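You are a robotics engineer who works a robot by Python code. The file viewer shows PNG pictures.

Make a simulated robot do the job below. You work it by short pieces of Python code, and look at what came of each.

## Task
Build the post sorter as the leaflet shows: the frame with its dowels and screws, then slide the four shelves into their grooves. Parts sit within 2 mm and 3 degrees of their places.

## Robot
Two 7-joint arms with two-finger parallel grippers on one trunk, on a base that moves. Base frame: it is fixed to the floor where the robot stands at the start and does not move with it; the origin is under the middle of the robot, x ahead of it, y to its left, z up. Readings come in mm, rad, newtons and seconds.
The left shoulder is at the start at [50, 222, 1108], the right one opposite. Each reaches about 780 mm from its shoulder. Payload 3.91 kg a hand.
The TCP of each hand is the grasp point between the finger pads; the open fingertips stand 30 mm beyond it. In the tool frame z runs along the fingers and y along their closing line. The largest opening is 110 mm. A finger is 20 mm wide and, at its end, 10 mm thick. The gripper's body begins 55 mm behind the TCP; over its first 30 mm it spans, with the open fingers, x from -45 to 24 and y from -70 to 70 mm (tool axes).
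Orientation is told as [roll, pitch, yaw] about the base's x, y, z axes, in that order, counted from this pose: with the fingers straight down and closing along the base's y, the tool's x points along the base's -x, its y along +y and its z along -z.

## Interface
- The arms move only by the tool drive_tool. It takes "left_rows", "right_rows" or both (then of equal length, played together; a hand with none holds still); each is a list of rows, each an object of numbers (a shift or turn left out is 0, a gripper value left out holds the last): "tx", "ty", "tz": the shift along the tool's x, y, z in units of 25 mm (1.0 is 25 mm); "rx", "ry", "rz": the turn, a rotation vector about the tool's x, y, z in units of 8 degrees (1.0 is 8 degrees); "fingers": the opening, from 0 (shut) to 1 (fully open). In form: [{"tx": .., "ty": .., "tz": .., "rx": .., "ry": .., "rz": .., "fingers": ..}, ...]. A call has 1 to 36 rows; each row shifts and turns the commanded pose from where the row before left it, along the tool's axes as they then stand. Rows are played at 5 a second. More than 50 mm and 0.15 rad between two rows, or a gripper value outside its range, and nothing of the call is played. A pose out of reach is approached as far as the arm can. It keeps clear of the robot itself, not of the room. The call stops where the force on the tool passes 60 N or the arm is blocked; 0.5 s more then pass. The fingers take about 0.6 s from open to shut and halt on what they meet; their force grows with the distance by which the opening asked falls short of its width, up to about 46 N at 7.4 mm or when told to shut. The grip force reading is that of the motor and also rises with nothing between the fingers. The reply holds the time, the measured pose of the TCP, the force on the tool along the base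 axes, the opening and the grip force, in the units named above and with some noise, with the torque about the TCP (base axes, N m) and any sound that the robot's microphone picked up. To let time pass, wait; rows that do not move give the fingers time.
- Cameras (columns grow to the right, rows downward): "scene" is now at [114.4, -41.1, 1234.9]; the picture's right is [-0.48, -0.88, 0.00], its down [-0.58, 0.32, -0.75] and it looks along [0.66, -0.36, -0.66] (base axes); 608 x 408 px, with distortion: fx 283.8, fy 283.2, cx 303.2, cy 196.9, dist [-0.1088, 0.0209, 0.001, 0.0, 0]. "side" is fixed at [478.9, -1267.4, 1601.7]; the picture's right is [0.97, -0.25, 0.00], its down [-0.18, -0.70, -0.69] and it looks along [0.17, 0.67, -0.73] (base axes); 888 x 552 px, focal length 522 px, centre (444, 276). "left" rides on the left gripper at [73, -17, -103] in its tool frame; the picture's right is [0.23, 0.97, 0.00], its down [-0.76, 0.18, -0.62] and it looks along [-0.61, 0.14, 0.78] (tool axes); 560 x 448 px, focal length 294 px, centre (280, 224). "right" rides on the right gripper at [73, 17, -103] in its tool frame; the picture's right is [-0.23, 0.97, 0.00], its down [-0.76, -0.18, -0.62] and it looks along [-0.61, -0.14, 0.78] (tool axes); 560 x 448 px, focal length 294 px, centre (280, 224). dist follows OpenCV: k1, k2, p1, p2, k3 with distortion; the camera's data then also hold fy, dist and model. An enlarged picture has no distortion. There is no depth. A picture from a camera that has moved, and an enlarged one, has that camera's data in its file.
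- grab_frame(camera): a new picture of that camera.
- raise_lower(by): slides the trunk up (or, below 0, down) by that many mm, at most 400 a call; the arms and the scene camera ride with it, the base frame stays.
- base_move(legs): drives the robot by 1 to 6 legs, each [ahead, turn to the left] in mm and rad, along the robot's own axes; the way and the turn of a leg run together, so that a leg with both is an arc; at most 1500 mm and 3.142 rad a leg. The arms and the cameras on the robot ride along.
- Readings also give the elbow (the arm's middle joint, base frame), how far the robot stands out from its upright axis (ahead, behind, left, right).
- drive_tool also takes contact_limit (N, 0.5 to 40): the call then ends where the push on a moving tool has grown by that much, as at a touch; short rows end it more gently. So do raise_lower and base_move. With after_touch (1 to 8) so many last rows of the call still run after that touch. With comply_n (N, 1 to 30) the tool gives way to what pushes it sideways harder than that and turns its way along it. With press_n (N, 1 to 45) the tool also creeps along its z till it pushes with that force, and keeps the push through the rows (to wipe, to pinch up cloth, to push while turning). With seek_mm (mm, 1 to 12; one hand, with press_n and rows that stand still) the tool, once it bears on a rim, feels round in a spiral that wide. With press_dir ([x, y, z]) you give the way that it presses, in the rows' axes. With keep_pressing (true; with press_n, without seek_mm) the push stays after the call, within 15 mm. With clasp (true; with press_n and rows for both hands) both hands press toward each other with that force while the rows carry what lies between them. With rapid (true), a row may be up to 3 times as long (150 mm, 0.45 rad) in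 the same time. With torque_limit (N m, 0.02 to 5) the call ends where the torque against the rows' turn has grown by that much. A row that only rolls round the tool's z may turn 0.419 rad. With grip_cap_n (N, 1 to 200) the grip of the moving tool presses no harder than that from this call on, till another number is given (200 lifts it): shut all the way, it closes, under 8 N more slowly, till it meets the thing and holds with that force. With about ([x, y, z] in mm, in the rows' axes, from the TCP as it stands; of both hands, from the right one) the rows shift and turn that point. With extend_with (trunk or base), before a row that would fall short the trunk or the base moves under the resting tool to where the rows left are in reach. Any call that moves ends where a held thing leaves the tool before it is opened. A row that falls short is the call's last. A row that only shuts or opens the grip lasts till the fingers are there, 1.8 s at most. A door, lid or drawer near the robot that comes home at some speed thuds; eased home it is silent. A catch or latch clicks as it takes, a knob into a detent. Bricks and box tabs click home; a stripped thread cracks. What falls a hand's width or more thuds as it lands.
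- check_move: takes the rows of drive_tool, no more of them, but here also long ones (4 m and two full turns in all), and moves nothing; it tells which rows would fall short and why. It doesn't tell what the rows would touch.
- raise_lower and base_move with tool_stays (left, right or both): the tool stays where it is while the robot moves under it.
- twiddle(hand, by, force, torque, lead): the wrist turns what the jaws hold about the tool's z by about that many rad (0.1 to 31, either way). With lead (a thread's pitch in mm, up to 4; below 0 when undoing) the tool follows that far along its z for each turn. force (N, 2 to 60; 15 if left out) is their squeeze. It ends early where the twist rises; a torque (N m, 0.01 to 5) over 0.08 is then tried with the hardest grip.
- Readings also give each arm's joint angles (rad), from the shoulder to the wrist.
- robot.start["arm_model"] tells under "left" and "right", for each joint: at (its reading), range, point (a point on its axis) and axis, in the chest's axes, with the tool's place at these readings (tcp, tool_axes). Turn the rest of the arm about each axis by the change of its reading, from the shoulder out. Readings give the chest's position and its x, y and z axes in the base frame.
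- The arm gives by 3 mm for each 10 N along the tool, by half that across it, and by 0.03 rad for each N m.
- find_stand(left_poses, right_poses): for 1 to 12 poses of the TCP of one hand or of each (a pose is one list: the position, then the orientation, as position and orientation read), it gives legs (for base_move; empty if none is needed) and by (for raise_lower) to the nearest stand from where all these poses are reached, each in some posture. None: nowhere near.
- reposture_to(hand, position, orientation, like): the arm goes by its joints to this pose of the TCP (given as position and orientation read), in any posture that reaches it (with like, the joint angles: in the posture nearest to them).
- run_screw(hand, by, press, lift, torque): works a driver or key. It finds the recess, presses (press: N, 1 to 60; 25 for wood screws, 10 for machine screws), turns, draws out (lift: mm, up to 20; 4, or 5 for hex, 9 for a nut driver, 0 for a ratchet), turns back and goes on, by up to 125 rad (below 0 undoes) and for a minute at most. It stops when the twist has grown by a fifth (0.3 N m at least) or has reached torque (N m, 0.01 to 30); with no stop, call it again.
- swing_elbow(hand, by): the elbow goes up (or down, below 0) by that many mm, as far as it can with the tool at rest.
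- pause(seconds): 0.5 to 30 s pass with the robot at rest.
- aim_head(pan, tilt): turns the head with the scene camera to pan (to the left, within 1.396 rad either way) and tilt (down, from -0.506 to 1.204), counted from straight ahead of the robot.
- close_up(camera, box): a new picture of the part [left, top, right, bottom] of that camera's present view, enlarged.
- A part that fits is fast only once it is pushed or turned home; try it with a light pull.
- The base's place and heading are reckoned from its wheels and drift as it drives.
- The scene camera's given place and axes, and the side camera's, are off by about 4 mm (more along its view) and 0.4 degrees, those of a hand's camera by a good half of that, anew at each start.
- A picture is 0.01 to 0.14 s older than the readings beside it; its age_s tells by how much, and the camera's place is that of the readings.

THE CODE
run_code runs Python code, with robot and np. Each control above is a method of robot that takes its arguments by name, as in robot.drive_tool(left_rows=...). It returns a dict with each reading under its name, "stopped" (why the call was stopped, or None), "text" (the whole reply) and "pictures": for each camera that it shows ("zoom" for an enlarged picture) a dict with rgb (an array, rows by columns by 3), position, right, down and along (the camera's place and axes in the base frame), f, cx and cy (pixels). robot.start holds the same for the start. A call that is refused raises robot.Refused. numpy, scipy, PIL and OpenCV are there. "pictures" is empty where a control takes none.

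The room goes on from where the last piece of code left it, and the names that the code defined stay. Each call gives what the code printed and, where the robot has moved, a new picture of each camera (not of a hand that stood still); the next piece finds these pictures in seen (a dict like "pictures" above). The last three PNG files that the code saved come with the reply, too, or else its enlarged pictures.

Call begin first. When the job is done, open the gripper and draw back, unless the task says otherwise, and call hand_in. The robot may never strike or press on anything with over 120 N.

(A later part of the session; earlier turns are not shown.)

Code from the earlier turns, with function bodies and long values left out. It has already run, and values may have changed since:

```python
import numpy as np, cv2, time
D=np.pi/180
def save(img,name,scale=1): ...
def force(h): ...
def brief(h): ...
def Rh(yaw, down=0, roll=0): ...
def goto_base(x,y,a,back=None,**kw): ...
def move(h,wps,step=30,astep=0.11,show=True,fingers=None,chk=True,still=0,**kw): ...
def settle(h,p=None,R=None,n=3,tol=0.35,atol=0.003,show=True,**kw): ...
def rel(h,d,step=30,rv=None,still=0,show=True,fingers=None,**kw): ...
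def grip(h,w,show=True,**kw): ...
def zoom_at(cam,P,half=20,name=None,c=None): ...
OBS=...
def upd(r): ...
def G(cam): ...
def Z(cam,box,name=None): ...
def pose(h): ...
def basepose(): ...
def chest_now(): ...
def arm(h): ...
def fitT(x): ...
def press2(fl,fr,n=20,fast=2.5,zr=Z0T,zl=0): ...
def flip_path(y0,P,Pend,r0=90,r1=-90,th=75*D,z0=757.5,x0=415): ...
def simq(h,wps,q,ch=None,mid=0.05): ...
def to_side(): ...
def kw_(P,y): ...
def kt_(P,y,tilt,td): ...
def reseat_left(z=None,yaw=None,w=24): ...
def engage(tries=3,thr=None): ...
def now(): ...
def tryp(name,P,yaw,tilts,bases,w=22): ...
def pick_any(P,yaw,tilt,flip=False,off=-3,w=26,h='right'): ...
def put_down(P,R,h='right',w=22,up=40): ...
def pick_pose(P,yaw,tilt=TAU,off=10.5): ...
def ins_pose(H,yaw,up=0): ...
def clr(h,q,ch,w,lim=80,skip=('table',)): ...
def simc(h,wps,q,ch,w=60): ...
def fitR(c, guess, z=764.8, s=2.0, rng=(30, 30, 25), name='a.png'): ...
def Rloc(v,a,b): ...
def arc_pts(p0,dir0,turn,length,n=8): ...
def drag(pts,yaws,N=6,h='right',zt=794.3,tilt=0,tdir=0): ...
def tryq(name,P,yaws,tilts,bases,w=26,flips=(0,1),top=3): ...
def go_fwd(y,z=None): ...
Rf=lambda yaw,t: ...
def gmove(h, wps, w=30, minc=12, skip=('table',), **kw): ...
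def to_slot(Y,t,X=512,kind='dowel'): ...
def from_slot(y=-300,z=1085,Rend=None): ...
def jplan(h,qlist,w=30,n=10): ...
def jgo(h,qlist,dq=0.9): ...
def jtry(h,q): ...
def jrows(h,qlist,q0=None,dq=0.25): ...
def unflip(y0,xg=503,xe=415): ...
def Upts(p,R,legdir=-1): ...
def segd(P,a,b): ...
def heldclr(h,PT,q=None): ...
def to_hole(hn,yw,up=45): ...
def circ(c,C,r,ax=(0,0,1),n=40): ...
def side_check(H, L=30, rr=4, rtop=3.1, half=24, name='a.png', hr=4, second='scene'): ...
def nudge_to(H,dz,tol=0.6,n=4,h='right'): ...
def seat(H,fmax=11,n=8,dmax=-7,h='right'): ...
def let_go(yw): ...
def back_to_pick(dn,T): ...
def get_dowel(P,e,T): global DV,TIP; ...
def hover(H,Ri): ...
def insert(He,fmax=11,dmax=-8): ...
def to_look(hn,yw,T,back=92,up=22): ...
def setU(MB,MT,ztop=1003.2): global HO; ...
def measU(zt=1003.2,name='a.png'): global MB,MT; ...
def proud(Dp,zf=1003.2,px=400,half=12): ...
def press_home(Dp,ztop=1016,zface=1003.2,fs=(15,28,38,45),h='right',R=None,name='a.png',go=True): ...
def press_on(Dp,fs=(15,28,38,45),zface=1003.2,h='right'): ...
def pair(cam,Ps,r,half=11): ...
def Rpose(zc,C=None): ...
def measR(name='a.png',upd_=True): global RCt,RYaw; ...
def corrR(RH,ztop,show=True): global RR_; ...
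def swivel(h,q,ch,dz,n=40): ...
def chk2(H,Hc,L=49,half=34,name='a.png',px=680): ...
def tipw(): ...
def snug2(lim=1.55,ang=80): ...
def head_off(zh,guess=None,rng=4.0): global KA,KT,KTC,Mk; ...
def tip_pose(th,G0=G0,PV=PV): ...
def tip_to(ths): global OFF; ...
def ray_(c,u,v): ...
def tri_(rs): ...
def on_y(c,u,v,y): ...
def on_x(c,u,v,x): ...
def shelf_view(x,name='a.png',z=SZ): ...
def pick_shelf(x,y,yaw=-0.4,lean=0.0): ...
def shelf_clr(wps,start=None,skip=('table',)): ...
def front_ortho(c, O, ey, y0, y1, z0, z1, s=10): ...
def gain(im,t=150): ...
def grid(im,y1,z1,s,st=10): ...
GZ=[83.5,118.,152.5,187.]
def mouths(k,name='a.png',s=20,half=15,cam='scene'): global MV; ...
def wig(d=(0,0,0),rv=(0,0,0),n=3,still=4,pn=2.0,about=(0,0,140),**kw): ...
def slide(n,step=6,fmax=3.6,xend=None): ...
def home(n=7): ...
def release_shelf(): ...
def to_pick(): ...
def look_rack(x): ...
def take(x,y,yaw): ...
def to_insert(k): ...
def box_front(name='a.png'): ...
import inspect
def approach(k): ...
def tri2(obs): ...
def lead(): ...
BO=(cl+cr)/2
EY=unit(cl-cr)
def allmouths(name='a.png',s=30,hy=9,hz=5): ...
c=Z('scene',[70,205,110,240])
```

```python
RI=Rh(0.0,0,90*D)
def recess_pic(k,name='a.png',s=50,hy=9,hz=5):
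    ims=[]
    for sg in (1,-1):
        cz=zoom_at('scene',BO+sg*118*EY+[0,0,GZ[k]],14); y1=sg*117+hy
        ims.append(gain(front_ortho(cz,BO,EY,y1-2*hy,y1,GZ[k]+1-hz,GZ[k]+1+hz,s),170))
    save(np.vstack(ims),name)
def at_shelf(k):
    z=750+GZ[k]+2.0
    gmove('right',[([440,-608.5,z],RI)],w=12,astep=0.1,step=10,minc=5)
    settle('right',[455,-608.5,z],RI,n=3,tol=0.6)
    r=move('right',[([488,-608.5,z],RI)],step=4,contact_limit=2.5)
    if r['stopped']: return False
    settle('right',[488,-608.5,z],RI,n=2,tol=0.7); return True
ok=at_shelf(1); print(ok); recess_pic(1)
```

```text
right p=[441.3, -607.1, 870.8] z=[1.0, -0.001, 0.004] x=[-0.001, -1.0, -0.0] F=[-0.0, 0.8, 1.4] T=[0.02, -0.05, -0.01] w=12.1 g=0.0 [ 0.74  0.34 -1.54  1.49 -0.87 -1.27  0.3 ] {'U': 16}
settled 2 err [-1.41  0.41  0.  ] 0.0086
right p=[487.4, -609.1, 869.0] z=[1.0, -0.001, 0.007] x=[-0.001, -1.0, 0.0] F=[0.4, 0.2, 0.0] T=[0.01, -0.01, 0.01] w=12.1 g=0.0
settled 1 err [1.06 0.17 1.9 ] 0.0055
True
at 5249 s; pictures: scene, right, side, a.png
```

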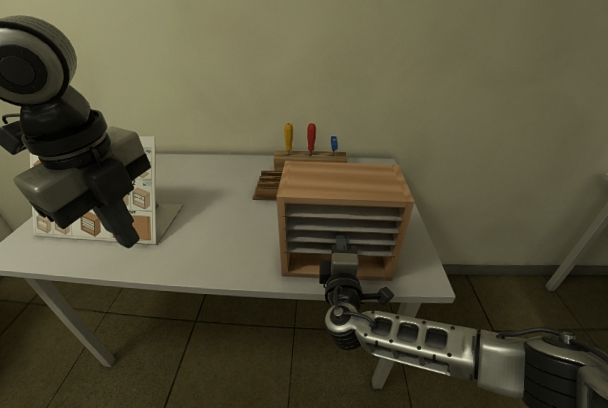

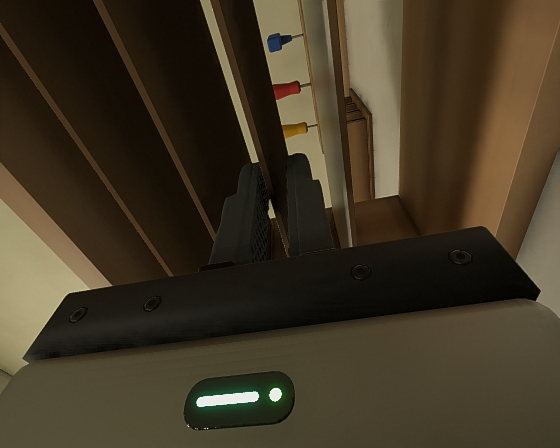

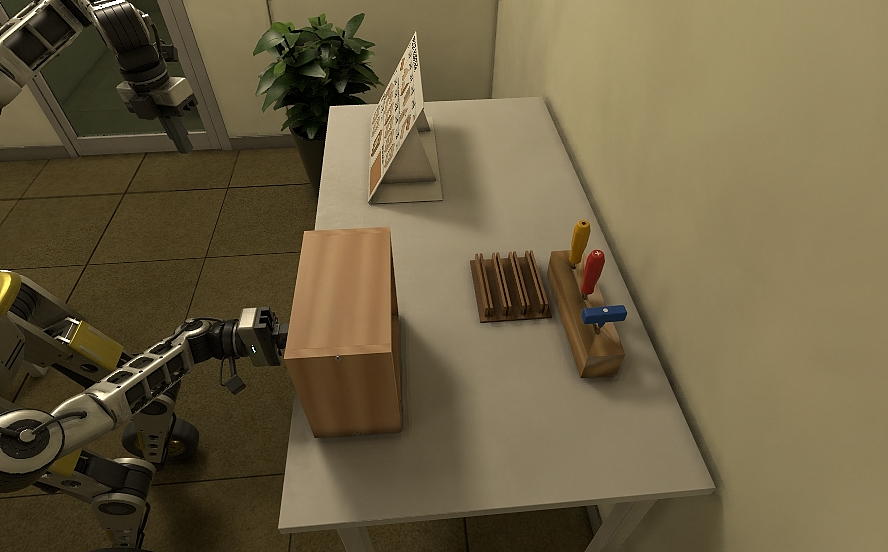

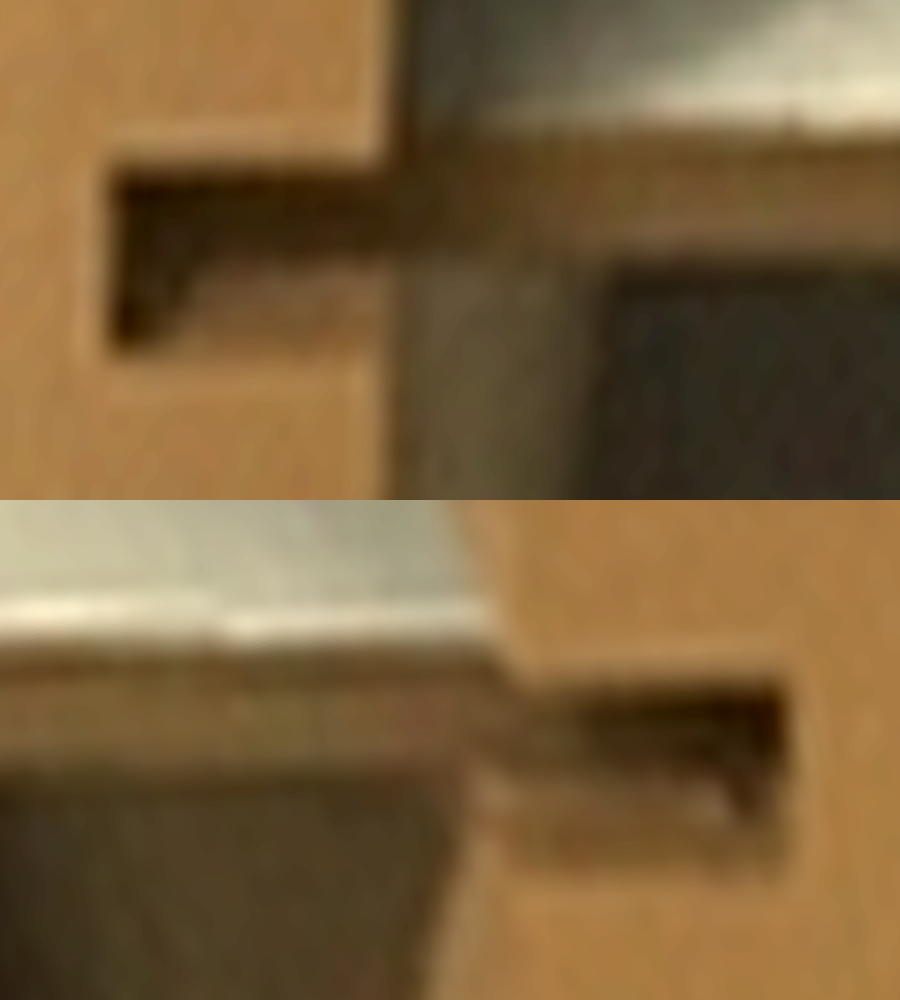

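```python
upd(robot.drive_tool(right_rows=[dict(fingers=float(v/110)) for v in (9,6,3,0,0,0,0)])); print(brief('right'))
recess_pic(1,'a.png')
r=wig(d=(-0.7,0,0),n=2,still=4,pn=0)
recess_pic(1,'b.png')
```

```text
right p=[488.4, -608.0, 870.1] z=[1.0, -0.0, -0.002] x=[-0.0, -1.0, 0.001] F=[1.4, 0.5, 3.0] T=[0.0, 0.0, 0.0] w=2.4 g=45.1
lead [[635.4, -483.9, 869.7], [635.9, -731.9, 870.0]] F [0.1 1.7 2.4] T [ 0.01 -0.01 -0.05] []
at 5252 s; pictures: scene, right, side, a.png, b.png
```

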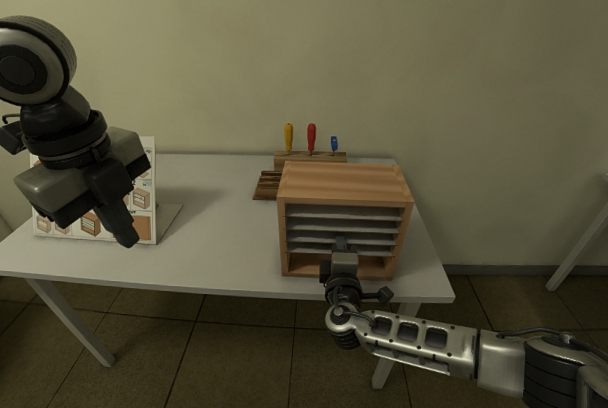

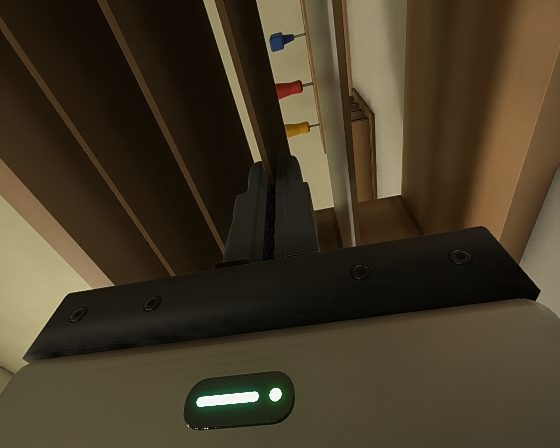

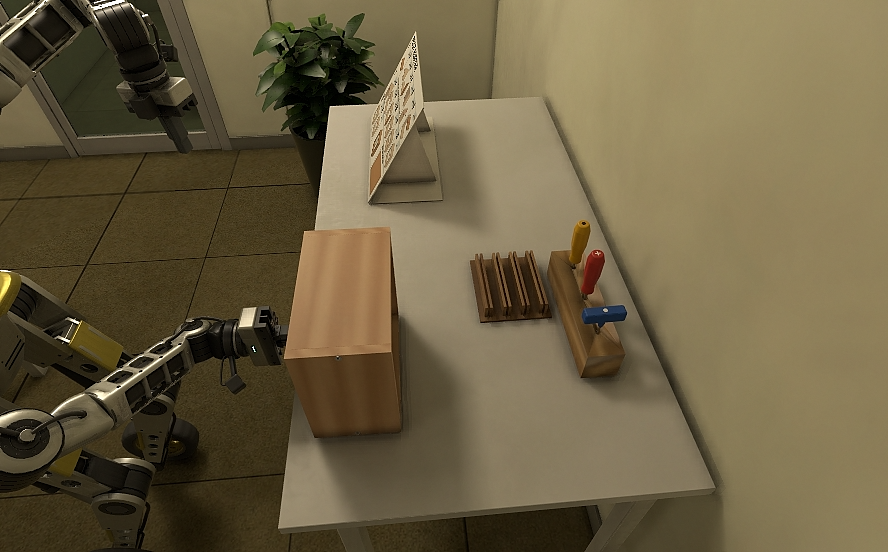

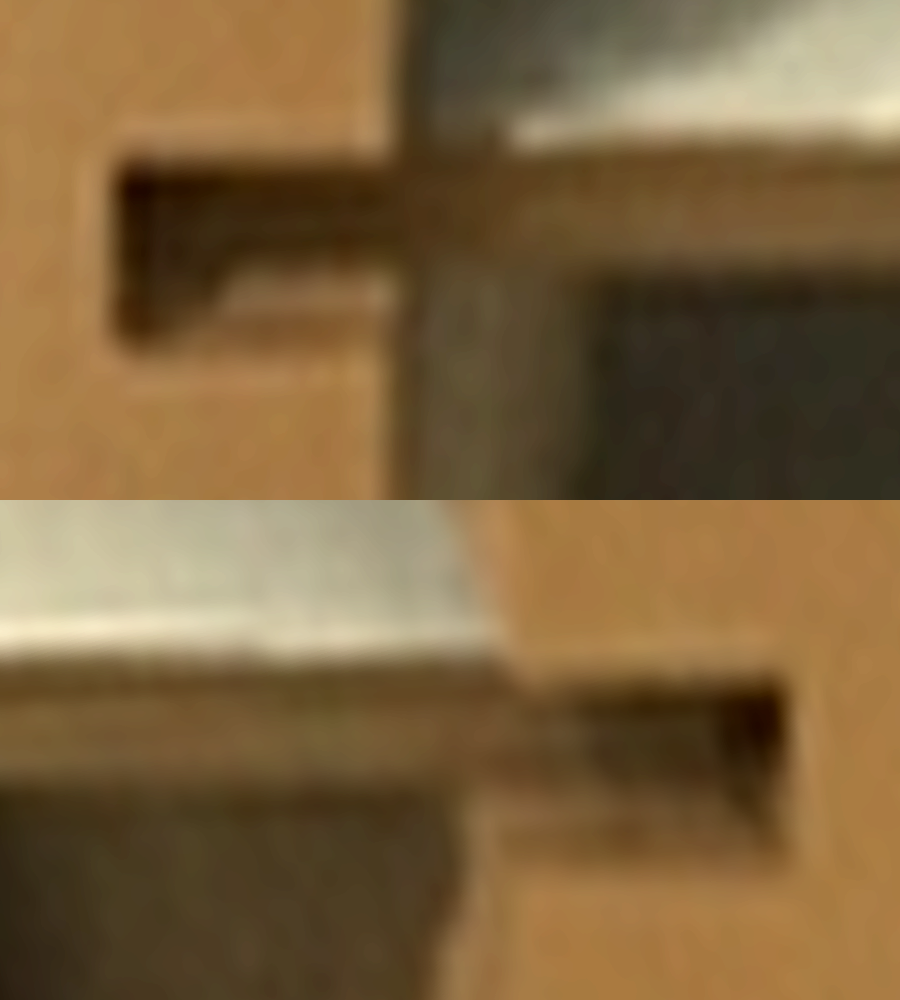

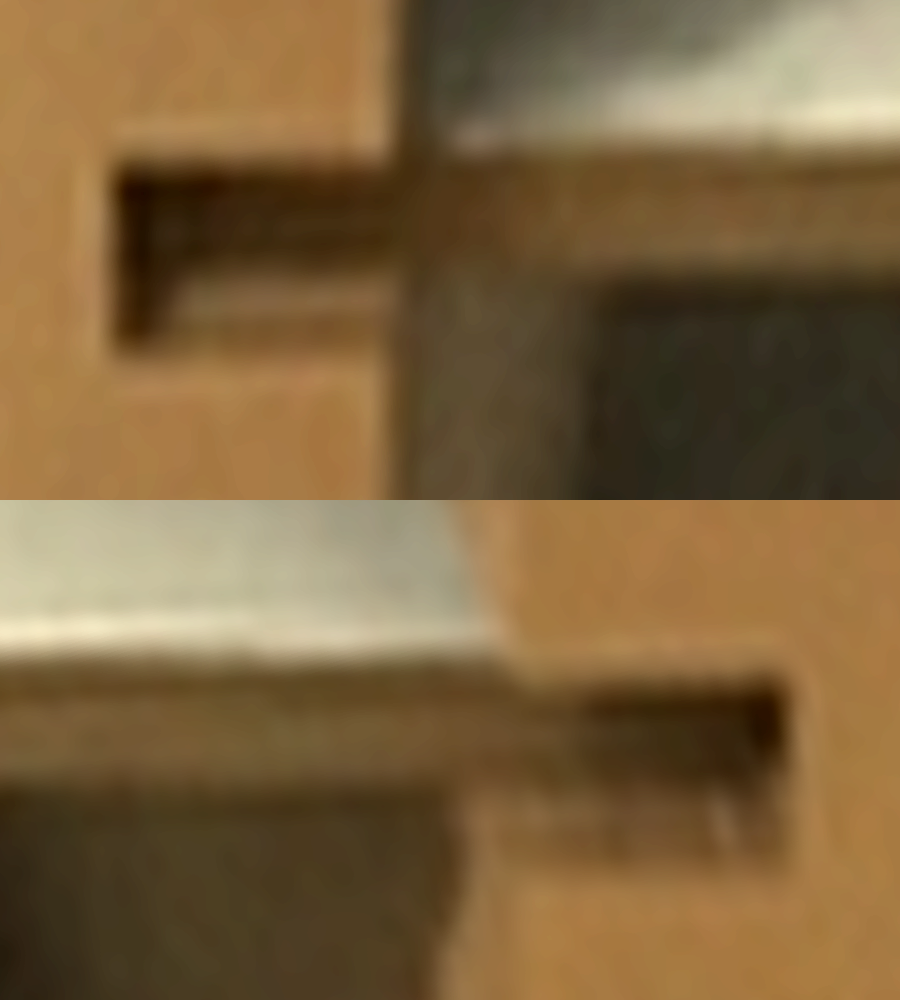

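```python
from scipy.ndimage import gaussian_filter1d as gf
def recess(k,s=40,hy=9,hz=5):
    out=[]
    for sg in (1,-1):
        cz=zoom_at('scene',BO+sg*118*EY+[0,0,GZ[k]],14); y1=sg*117+hy
        im=front_ortho(cz,BO,EY,y1-2*hy,y1,GZ[k]+1-hz,GZ[k]+1+hz,s).astype(float)
        if sg<0: im=im[:,::-1]
        def edge(c0,c1,ch):
            p=gf(im[:,int(c0*s):int(c1*s),ch].mean(1),3); g=-np.gradient(p); g[:int(1.2*s)]=0; g[int(5.5*s):]=0
            i=np.argmax(g); w=np.clip(g[i-12:i+13]-0.5*g[i],0,None); return (i-12+(w*np.arange(25)).sum()/w.sum())/s
        top=edge(3.2,5.8,0); sh=edge(11,16,2)
        t=(cz['position'][2]-750-GZ[k])/(BO[0]-cz['position'][0])
        out.append(round((top-sh+1.15)/t,2))
    return out
for k in range(4): print(k,recess(k))
r=wig(d=(-0.45,0,0),n=2,still=4,pn=0); print(recess(1))
```

```text
0 [np.float64(1.53), np.float64(1.52)]
1 [np.float64(1.58), np.float64(1.71)]
2 [np.float64(1.87), np.float64(1.98)]
3 [np.float64(1.89), np.float64(2.14)]
lead [[634.6, -485.5, 868.9], [635.3, -733.5, 868.9]] F [1.3 1.9 3.4] T [-0.02 -0.02  0.06] []
[np.float64(0.76), np.float64(1.23)]
at 5253 s; pictures: scene, side, 6008_zoom.png, 6011_zoom.png, 6013_zoom.png
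```

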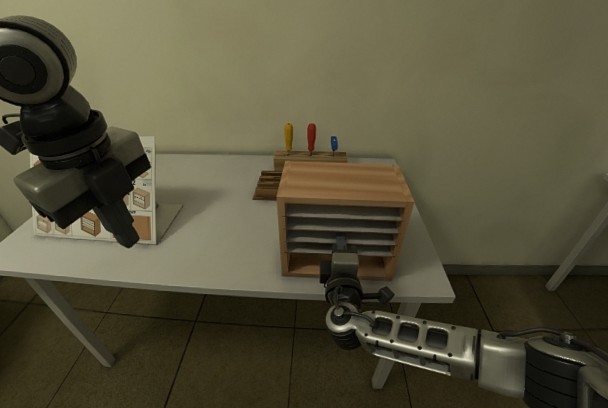

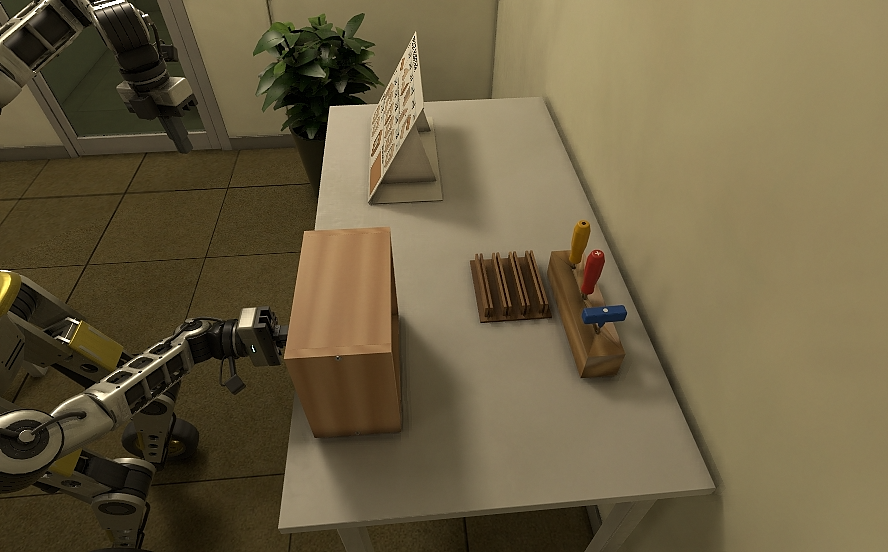

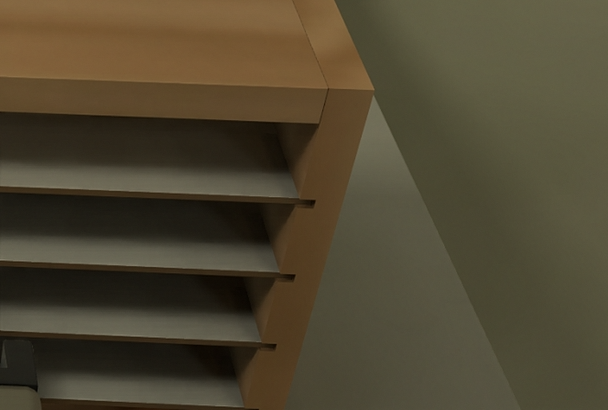

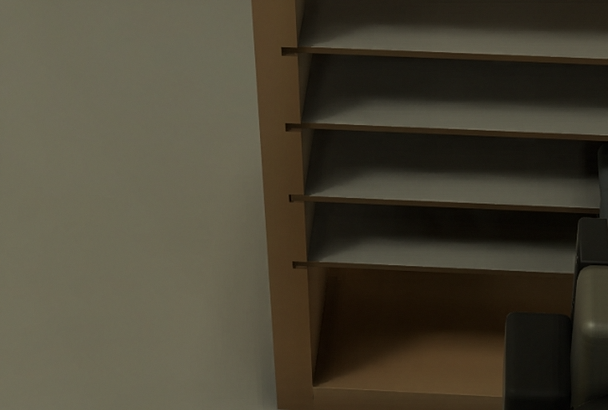

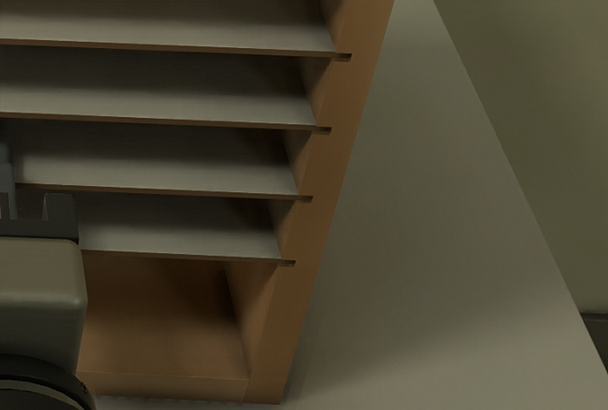

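```python
def tune(k,lo=1.3,hi=1.7,n=7):
    for i in range(n):
        m=recess(k); a=float(np.mean(m)); print('recess',np.round(m,2),'Fz',round(force('right')[2],1))
        if lo<=a<=hi: return True
        d=float(np.clip((1.5-a)*0.8,-0.4,0.4)); r=wig(d=(d,0,0),n=2,still=4,pn=0)
    return False
ok=tune(1)
def letgo(k):
    upd(robot.drive_tool(right_rows=[dict(fingers=float(v/110)) for v in (3,6,9,12,12,12)])); m=recess(k); print('open',np.round(m,2),brief('right')); return m
m=letgo(1); recess_pic(1)
```

```text
recess [0.77 1.25] Fz 3.4
lead [[634.5, -485.5, 868.9], [635.2, -733.5, 868.9]] F [1.6 1.2 2.4] T [0.01 0.02 0.06] []
recess [0.76 1.22] Fz 2.4
lead [[634.5, -485.5, 869.0], [635.2, -733.5, 869.0]] F [-0.   0.1  4.8] T [ 0.   -0.01  0.  ] []
recess [0.71 1.18] Fz 4.8
lead [[634.5, -485.5, 868.9], [635.2, -733.5, 868.9]] F [-1.3  0.8  2.9] T [-0.   -0.03 -0.04] []
recess [0.79 1.23] Fz 2.9
lead [[634.6, -485.5, 868.9], [635.3, -733.5, 868.9]] F [-2.8  1.1  3.1] T [ 0.   -0.02  0.  ] []
recess [0.79 1.26] Fz 3.1
lead [[634.6, -485.5, 868.9], [635.3, -733.5, 868.9]] F [-2.3  1.5  3.3] T [ 0.03 -0.01  0.02] []
recess [0.8  1.24] Fz 3.3
lead [[635.3, -485.1, 868.8], [635.5, -733.1, 868.8]] F [-3.4  1.6  5.7] T [-0.02  0.04 -0.03] []
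recess [1.63 1.9 ] Fz 5.7
lead [[635.3, -485.1, 868.7], [635.6, -733.1, 868.7]] F [-0.9  0.5  2.5] T [-0.   -0.04 -0.04] []
open [1.99 2.05] right p=[488.5, -608.8, 868.4] z=[1.0, -0.0, 0.0] x=[-0.0, -1.0, 0.0] F=[0.3, -0.6, -0.3] T=[-0.02, 0.02, 0.0] w=12.3 g=0.1
at 5264 s; pictures: scene, right, side, a.png
```

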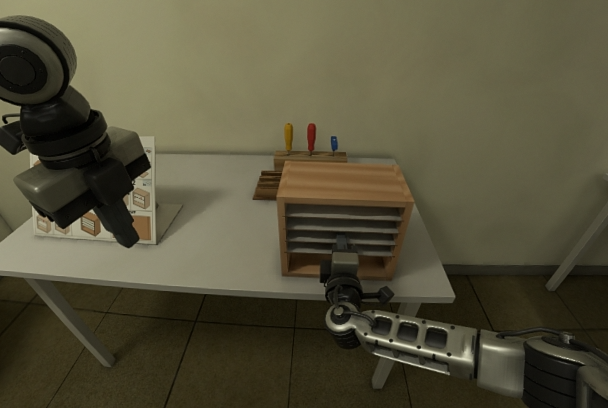

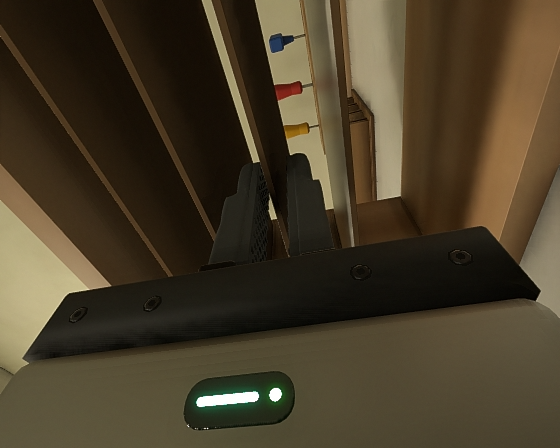

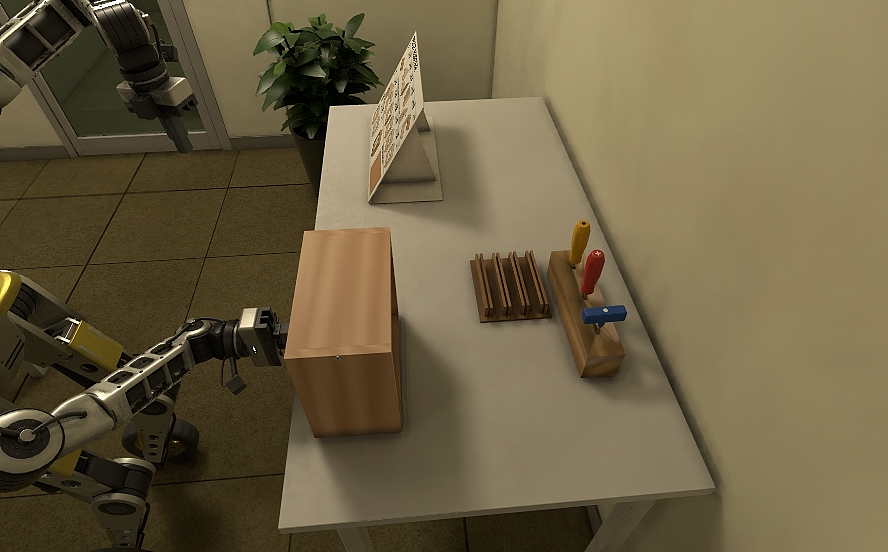

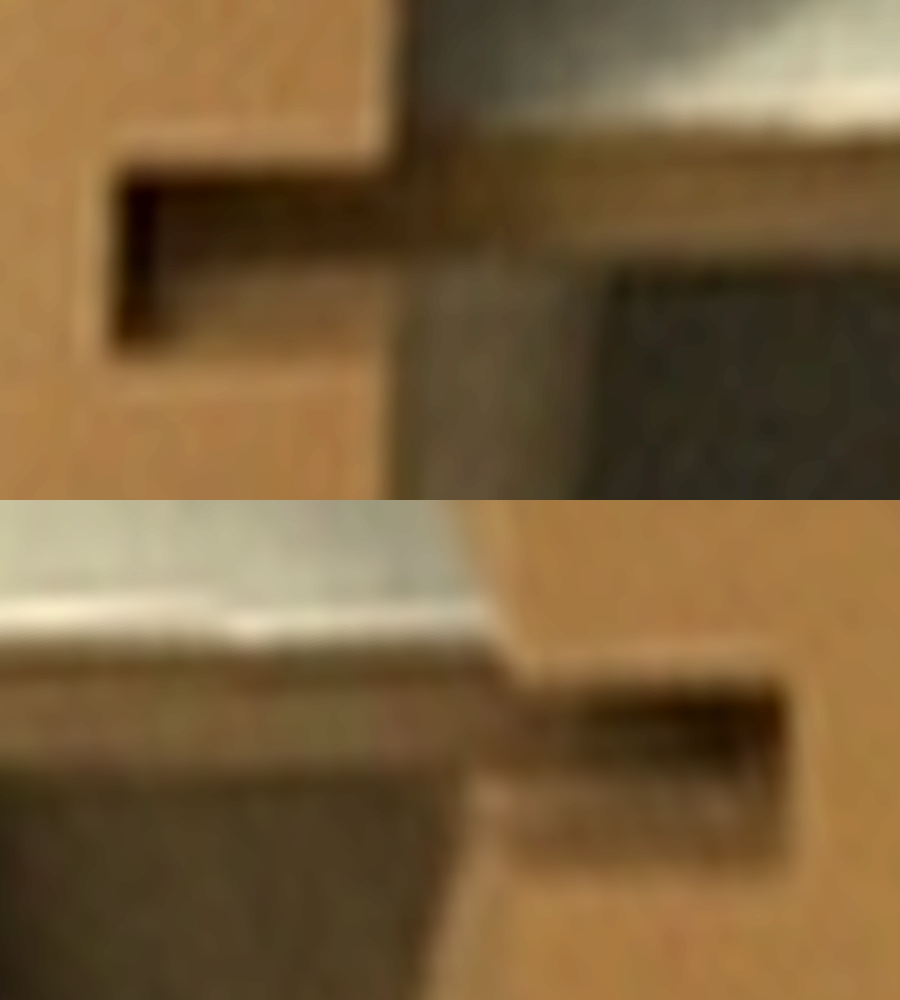

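```python
def ease(k,up=0.0):
    if up: wig(d=(0,0,up),n=2,still=3,pn=0)
    upd(robot.drive_tool(right_rows=[dict(fingers=float(v/110)) for v in (9,6,3,0,0,0,0)])); print(brief('right'))
    for i in range(4):
        r=upd(robot.pause(seconds=0.6)); F=force('right')
        if 0.0<=F[2]<=1.6: break
        wig(d=(0,0,float(np.clip((F[2]-0.8)*0.17,-0.6,0.6))),n=2,still=3,pn=0)
    for i in range(6):
        m=recess(k); a=float(np.mean(m)); print('recess',np.round(m,2))
        if a<=1.5: break
        wig(d=(-0.25,0,0),n=2,still=4,pn=0)
    return letgo(k)
m=ease(1,0.8); recess_pic(1)
```

```text
lead [[635.8, -484.9, 868.4], [635.8, -732.9, 868.4]] F [ 0.2 -1.1  0.3] T [-0.02  0.01  0.02] []
right p=[487.7, -608.5, 868.8] z=[1.0, -0.0, 0.0] x=[-0.0, -1.0, 0.0] F=[-0.3, 0.5, 1.8] T=[-0.02, 0.01, -0.01] w=2.4 g=45.7
lead [[635.0, -484.5, 868.8], [635.0, -732.5, 868.8]] F [ 0.5 -0.   1.5] T [0.01 0.02 0.  ] []
recess [1.92 2.04]
lead [[635.0, -484.5, 868.8], [635.0, -732.5, 868.8]] F [-0.2  1.   1.7] T [ 0.01  0.01 -0.01] []
recess [1.93 2.04]
lead [[634.3, -484.4, 869.1], [634.8, -732.4, 869.1]] F [1.8 2.9 1.7] T [-0.    0.02  0.04] []
recess [1.28 1.9 ]
lead [[633.6, -486.0, 868.8], [634.1, -734.0, 868.8]] F [1.3 0.5 1.3] T [0.02 0.02 0.07] []
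recess [0.44 1.21]
open [0.45 1.21] right p=[486.4, -610.5, 868.6] z=[1.0, 0.002, 0.0] x=[0.002, -1.0, 0.0] F=[0.9, 0.6, 0.0] T=[0.0, -0.01, -0.03] w=12.5 g=0.0
at 5275 s; pictures: scene, side, a.png
```

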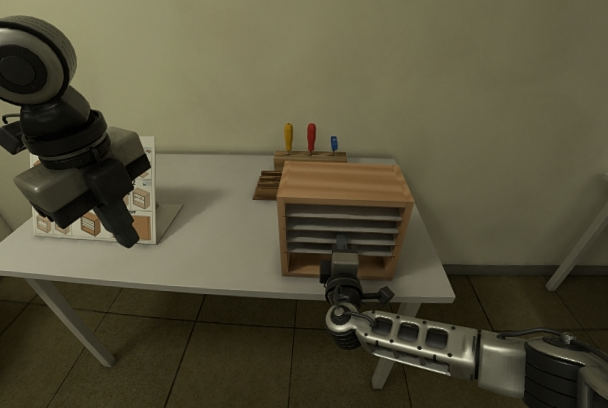

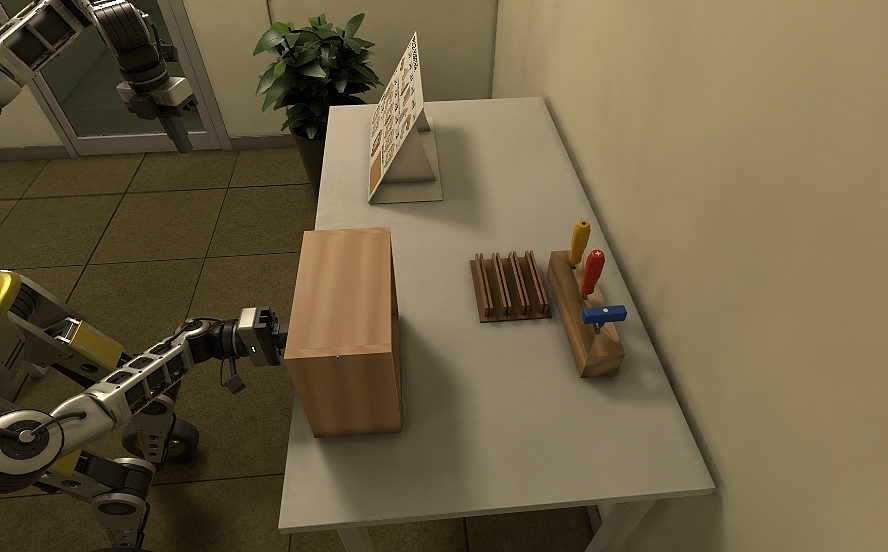

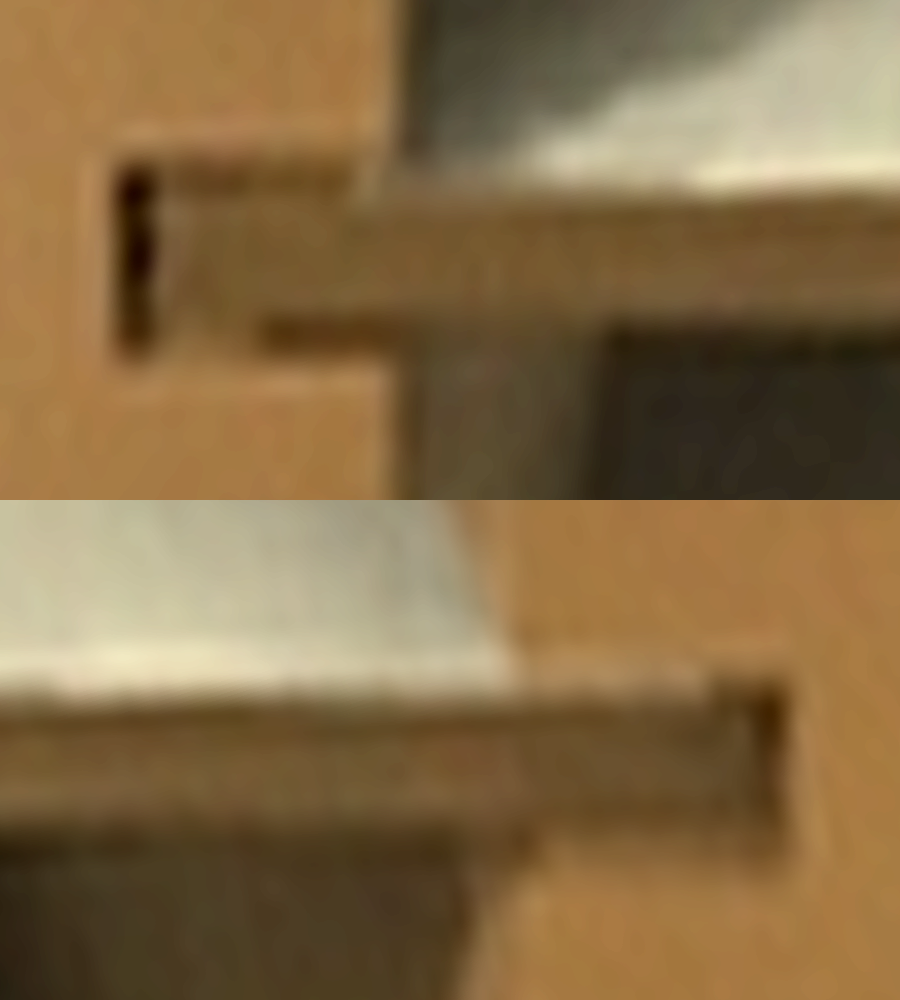

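```python
def ease(k,lo=1.2,hi=1.75,n=12):
    upd(robot.drive_tool(right_rows=[dict(fingers=float(v/110)) for v in (9,6,3,0,0,0,0)])); print(brief('right'))
    for i in range(4):
        r=upd(robot.pause(seconds=0.6)); F=force('right')
        if 0.0<=F[2]<=1.8: break
        wig(d=(0,0,float(np.clip((F[2]-0.9)*0.17,-0.6,0.6))),n=2,still=3,pn=0)
    for i in range(n):
        m=recess(k); a=float(np.mean(m)); print('recess',np.round(m,2))
        if lo<=a<=hi: break
        wig(d=(0.2*np.sign(1.5-a),0,0),n=2,still=4,pn=0)
    return letgo(k)
m=ease(1); recess_pic(1)
```

```text
right p=[486.3, -610.4, 868.8] z=[1.0, 0.002, 0.0] x=[0.002, -1.0, 0.0] F=[0.0, 0.4, 0.1] T=[-0.01, -0.01, 0.0] w=2.2 g=46.2
lead [[633.4, -486.1, 868.8], [633.9, -734.1, 868.8]] F [ 0.2 -0.2  2.4] T [-0.02  0.03 -0.02] []
lead [[635.3, -484.7, 869.4], [635.7, -732.7, 869.4]] F [ 0.4 -0.3 -0.5] T [ 0.01 -0.02 -0.04] []
recess [1.49 1.88]
open [1.49 1.87] right p=[488.3, -608.9, 869.5] z=[1.0, 0.002, 0.0] x=[0.002, -1.0, 0.0] F=[1.0, -0.4, 0.3] T=[0.02, 0.01, 0.0] w=12.2 g=0.1
at 5282 s; pictures: scene, side, a.png
```

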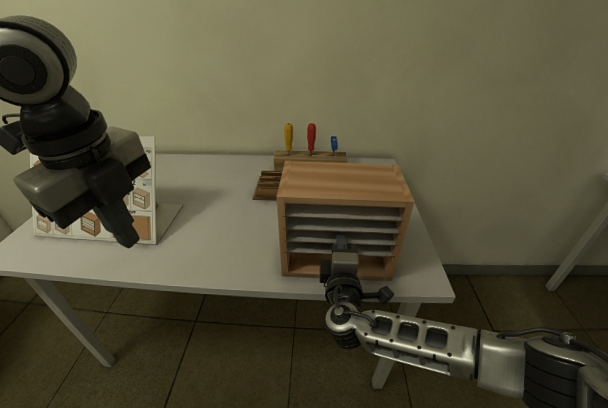

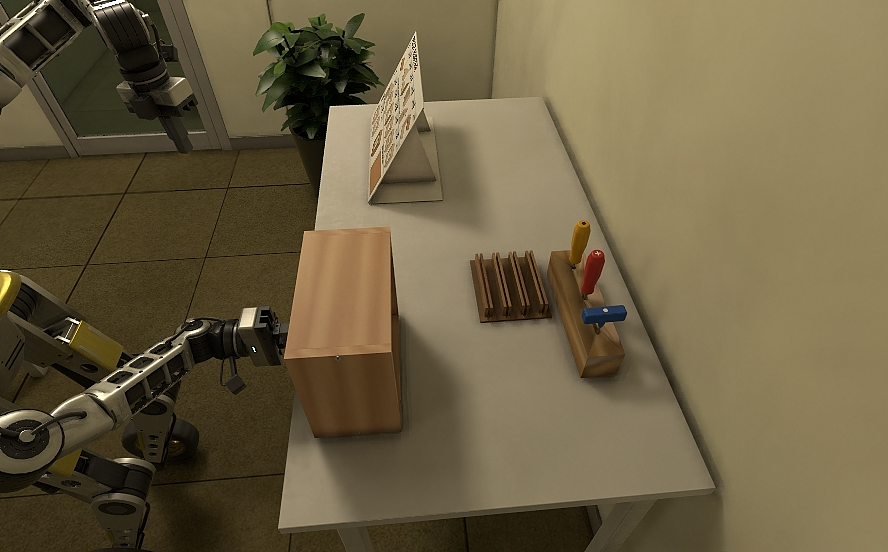

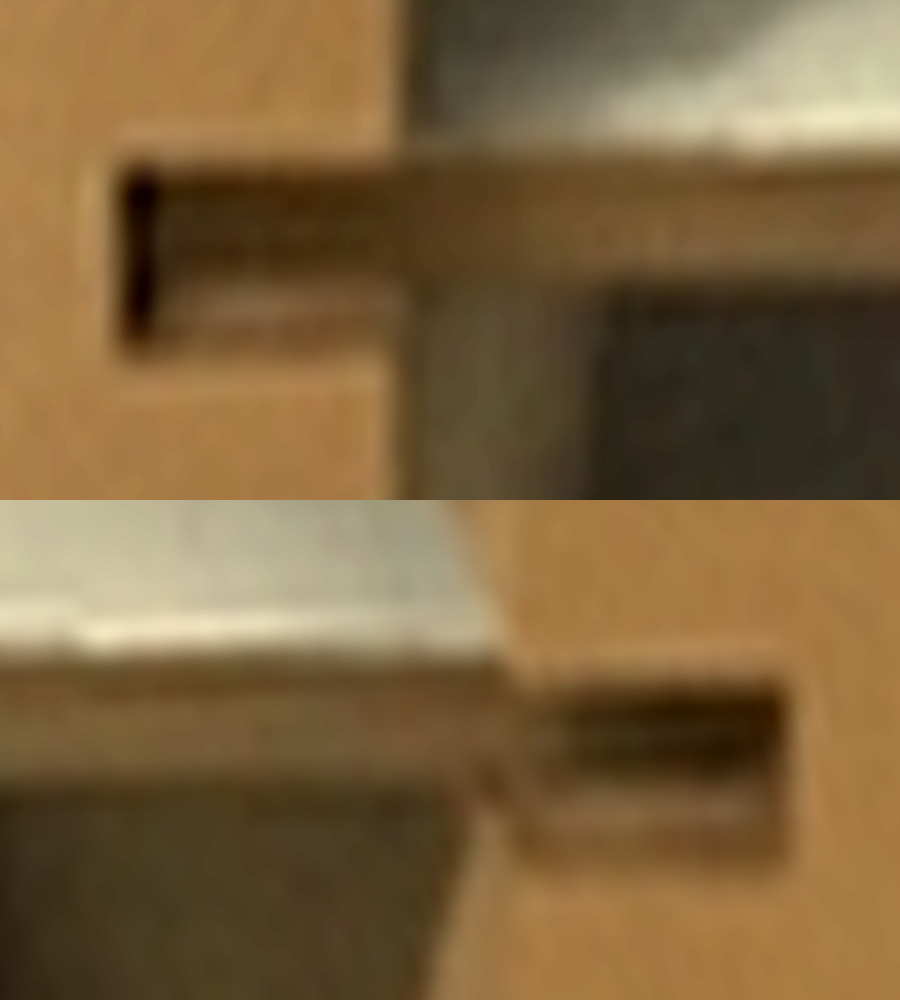

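```python
r=rel('right',[-48,0,0],step=4,contact_limit=3); print(recess(1))
ok=at_shelf(2)
if ok:
    m=ease(2,1.2,1.7); recess_pic(2)
```

```text
right p=[439.9, -609.0, 871.4] z=[1.0, 0.002, 0.0] x=[0.002, -1.0, 0.0] F=[-0.6, -0.2, 0.4] T=[0.01, 0.02, 0.02] w=12.2 g=0.0
[np.float64(1.57), np.float64(1.96)]
right p=[439.6, -609.1, 902.7] z=[1.0, -0.01, -0.002] x=[-0.01, -1.0, 0.001] F=[0.6, 0.7, 0.3] T=[0.01, 0.01, 0.02] w=12.2 g=0.2 [ 0.78  0.38 -1.52  1.61 -0.8  -1.3   0.21] {'U': 16}
settled 2 err [-0.34  0.1   0.  ] 0.0016
right p=[489.0, -607.5, 906.4] z=[1.0, 0.001, -0.001] x=[0.001, -1.0, -0.001] F=[0.2, -0.2, -0.7] T=[0.01, 0.02, 0.01] w=12.2 g=0.0
settled 1 err [ 0.58 -0.01 -0.2 ] 0.0032
right p=[487.5, -608.6, 904.7] z=[1.0, 0.004, -0.003] x=[0.004, -1.0, 0.0] F=[-0.4, -0.2, -0.3] T=[-0.01, 0.06, -0.02] w=2.2 g=46.0
recess [2.57 2.98]
lead [[634.3, -484.0, 904.3], [635.3, -732.0, 904.3]] F [0.1 0.4 0. ] T [ 0.01  0.07 -0.02] []
recess [2.88 3.25]
lead [[633.0, -482.7, 905.0], [634.0, -730.7, 905.5]] F [-0.4  0.5  0.5] T [-0.02  0.08 -0.01] []
recess [1.58 1.92]
lead [[632.9, -482.6, 905.6], [633.9, -730.6, 905.6]] F [-0.3  0.  -0.2] T [0.04 0.08 0.01] []
recess [1.88 2.18]
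lead [[633.0, -482.6, 905.6], [634.0, -730.6, 905.6]] F [-0.9 -0.3 -0.2] T [ 0.04  0.08 -0.01] []
recess [1.94 2.18]
lead [[633.0, -482.6, 905.6], [634.0, -730.6, 905.6]] F [-0.6 -0.1  0.2] T [0.05 0.07 0.02] []
recess [1.94 2.19]
lead [[633.0, -482.6, 905.6], [634.0, -730.6, 905.6]] F [-0.3 -0.7 -0.1] T [0.01 0.12 0.02] []
recess [1.93 2.21]
lead [[632.0, -483.9, 905.6], [633.2, -731.9, 905.4]] F [0.9 2.5 0.1] T [0.04 0.1  0.05] []
recess [1.34 1.84]
open [ 0.01 -0.2 ] right p=[485.1, -608.6, 906.0] z=[1.0, 0.002, 0.004] x=[0.002, -1.0, 0.006] F=[0.1, 0.3, 0.0] T=[-0.03, -0.02, -0.03] w=12.1 g=0.0
at 5304 s; pictures: scene, right, side, a.png
```

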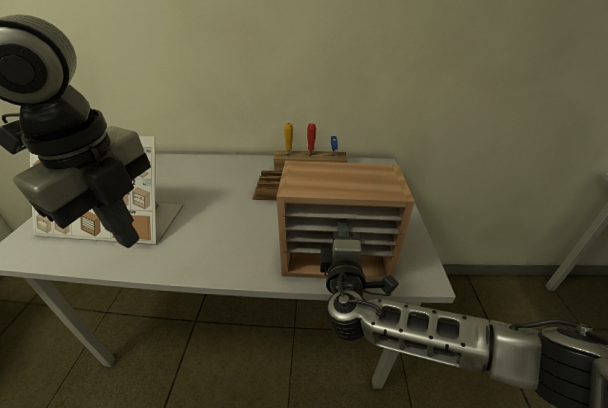

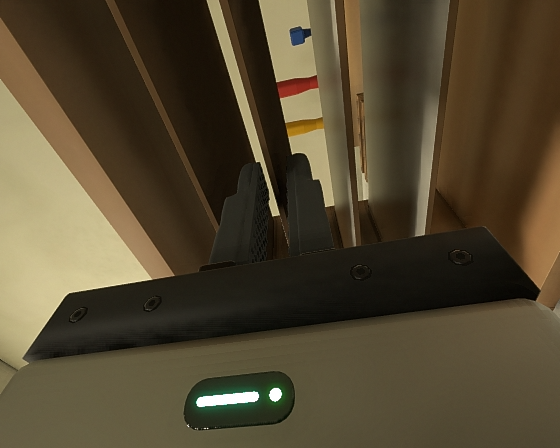

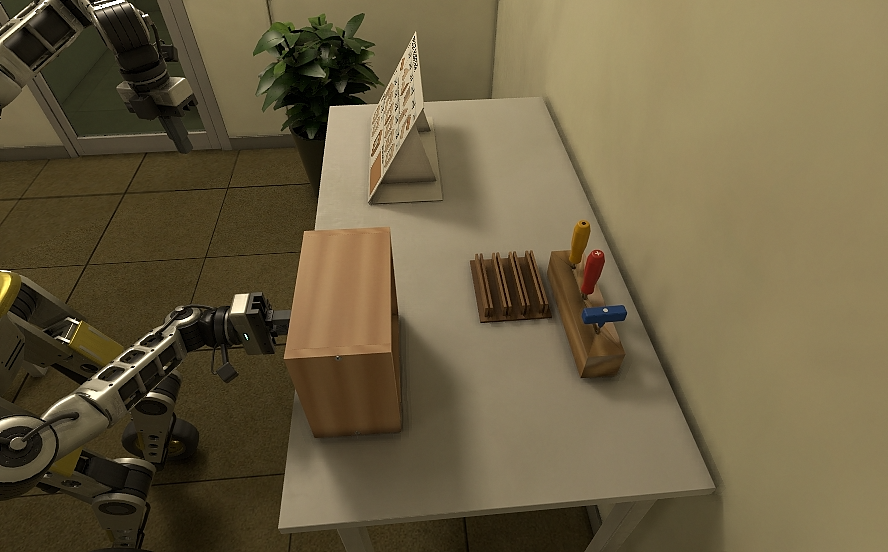

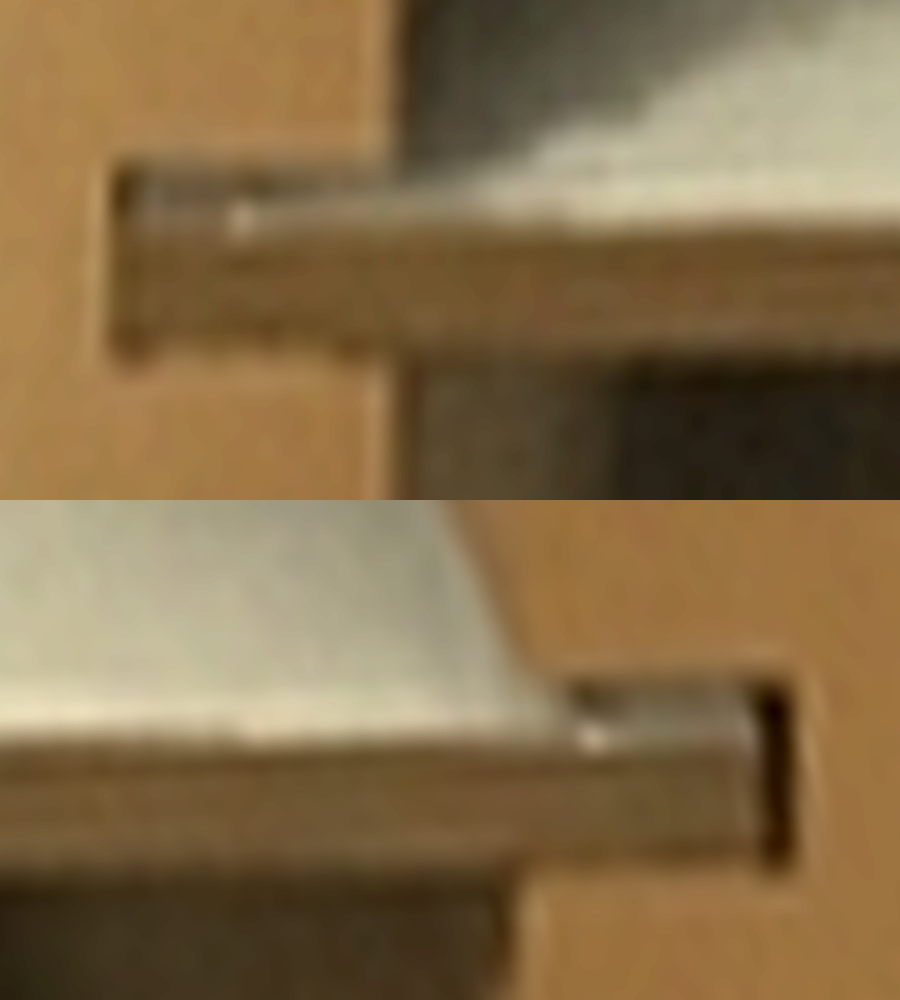

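```python
r=rel('right',[-30,0,0],step=4,contact_limit=3)
grip('right',0)
z=750+GZ[2]+2.0-4.5
settle('right',[460,-608.5,z],RI,n=3,tol=0.6)
def tip_push(k,lo=1.25,n=30):
    for i in range(n):
        m=recess(k); a=float(np.mean(m)); p=pose('right')[0]; print(np.round(p,1),'recess',np.round(m,2),np.round(force('right'),1))
        if a>=lo or force('right')[0]<-3: break
        d=1.0 if p[0]<464 else 0.25
        upd(robot.drive_tool(right_rows=[dict(tz=d/50),dict(tz=d/50),dict(tx=0.0),dict(tx=0.0)]))
tip_push(2); recess_pic(2)
```

```text
right p=[455.5, -608.9, 905.0] z=[1.0, 0.002, 0.004] x=[0.002, -1.0, 0.006] F=[0.7, 0.3, 0.1] T=[-0.01, -0.01, -0.02] w=12.1 g=0.0
right p=[455.4, -608.9, 905.0] z=[1.0, 0.001, 0.004] x=[0.001, -1.0, 0.006] F=[-0.2, 0.2, -0.2] T=[0.01, -0.01, -0.02] w=0.1 g=32.8
settled 2 err [ 0.61  0.6  -0.9 ] 0.003
[ 459.4 -609.1  900.9] recess [-0.03 -0.21] [ 0.6 -0.4  0.6]
[ 461.3 -609.1  900.9] recess [-0.03 -0.21] [ 0.7  0.2 -0.2]
[ 461.1 -607.7  900.4] recess [0.38 0.42] [ 0.2  0.7 -0.3]
[ 461.7 -608.   899.9] recess [1.56 1.51] [ 0.1  0.3 -0.4]
at 5311 s; pictures: scene, right, side, a.png
```

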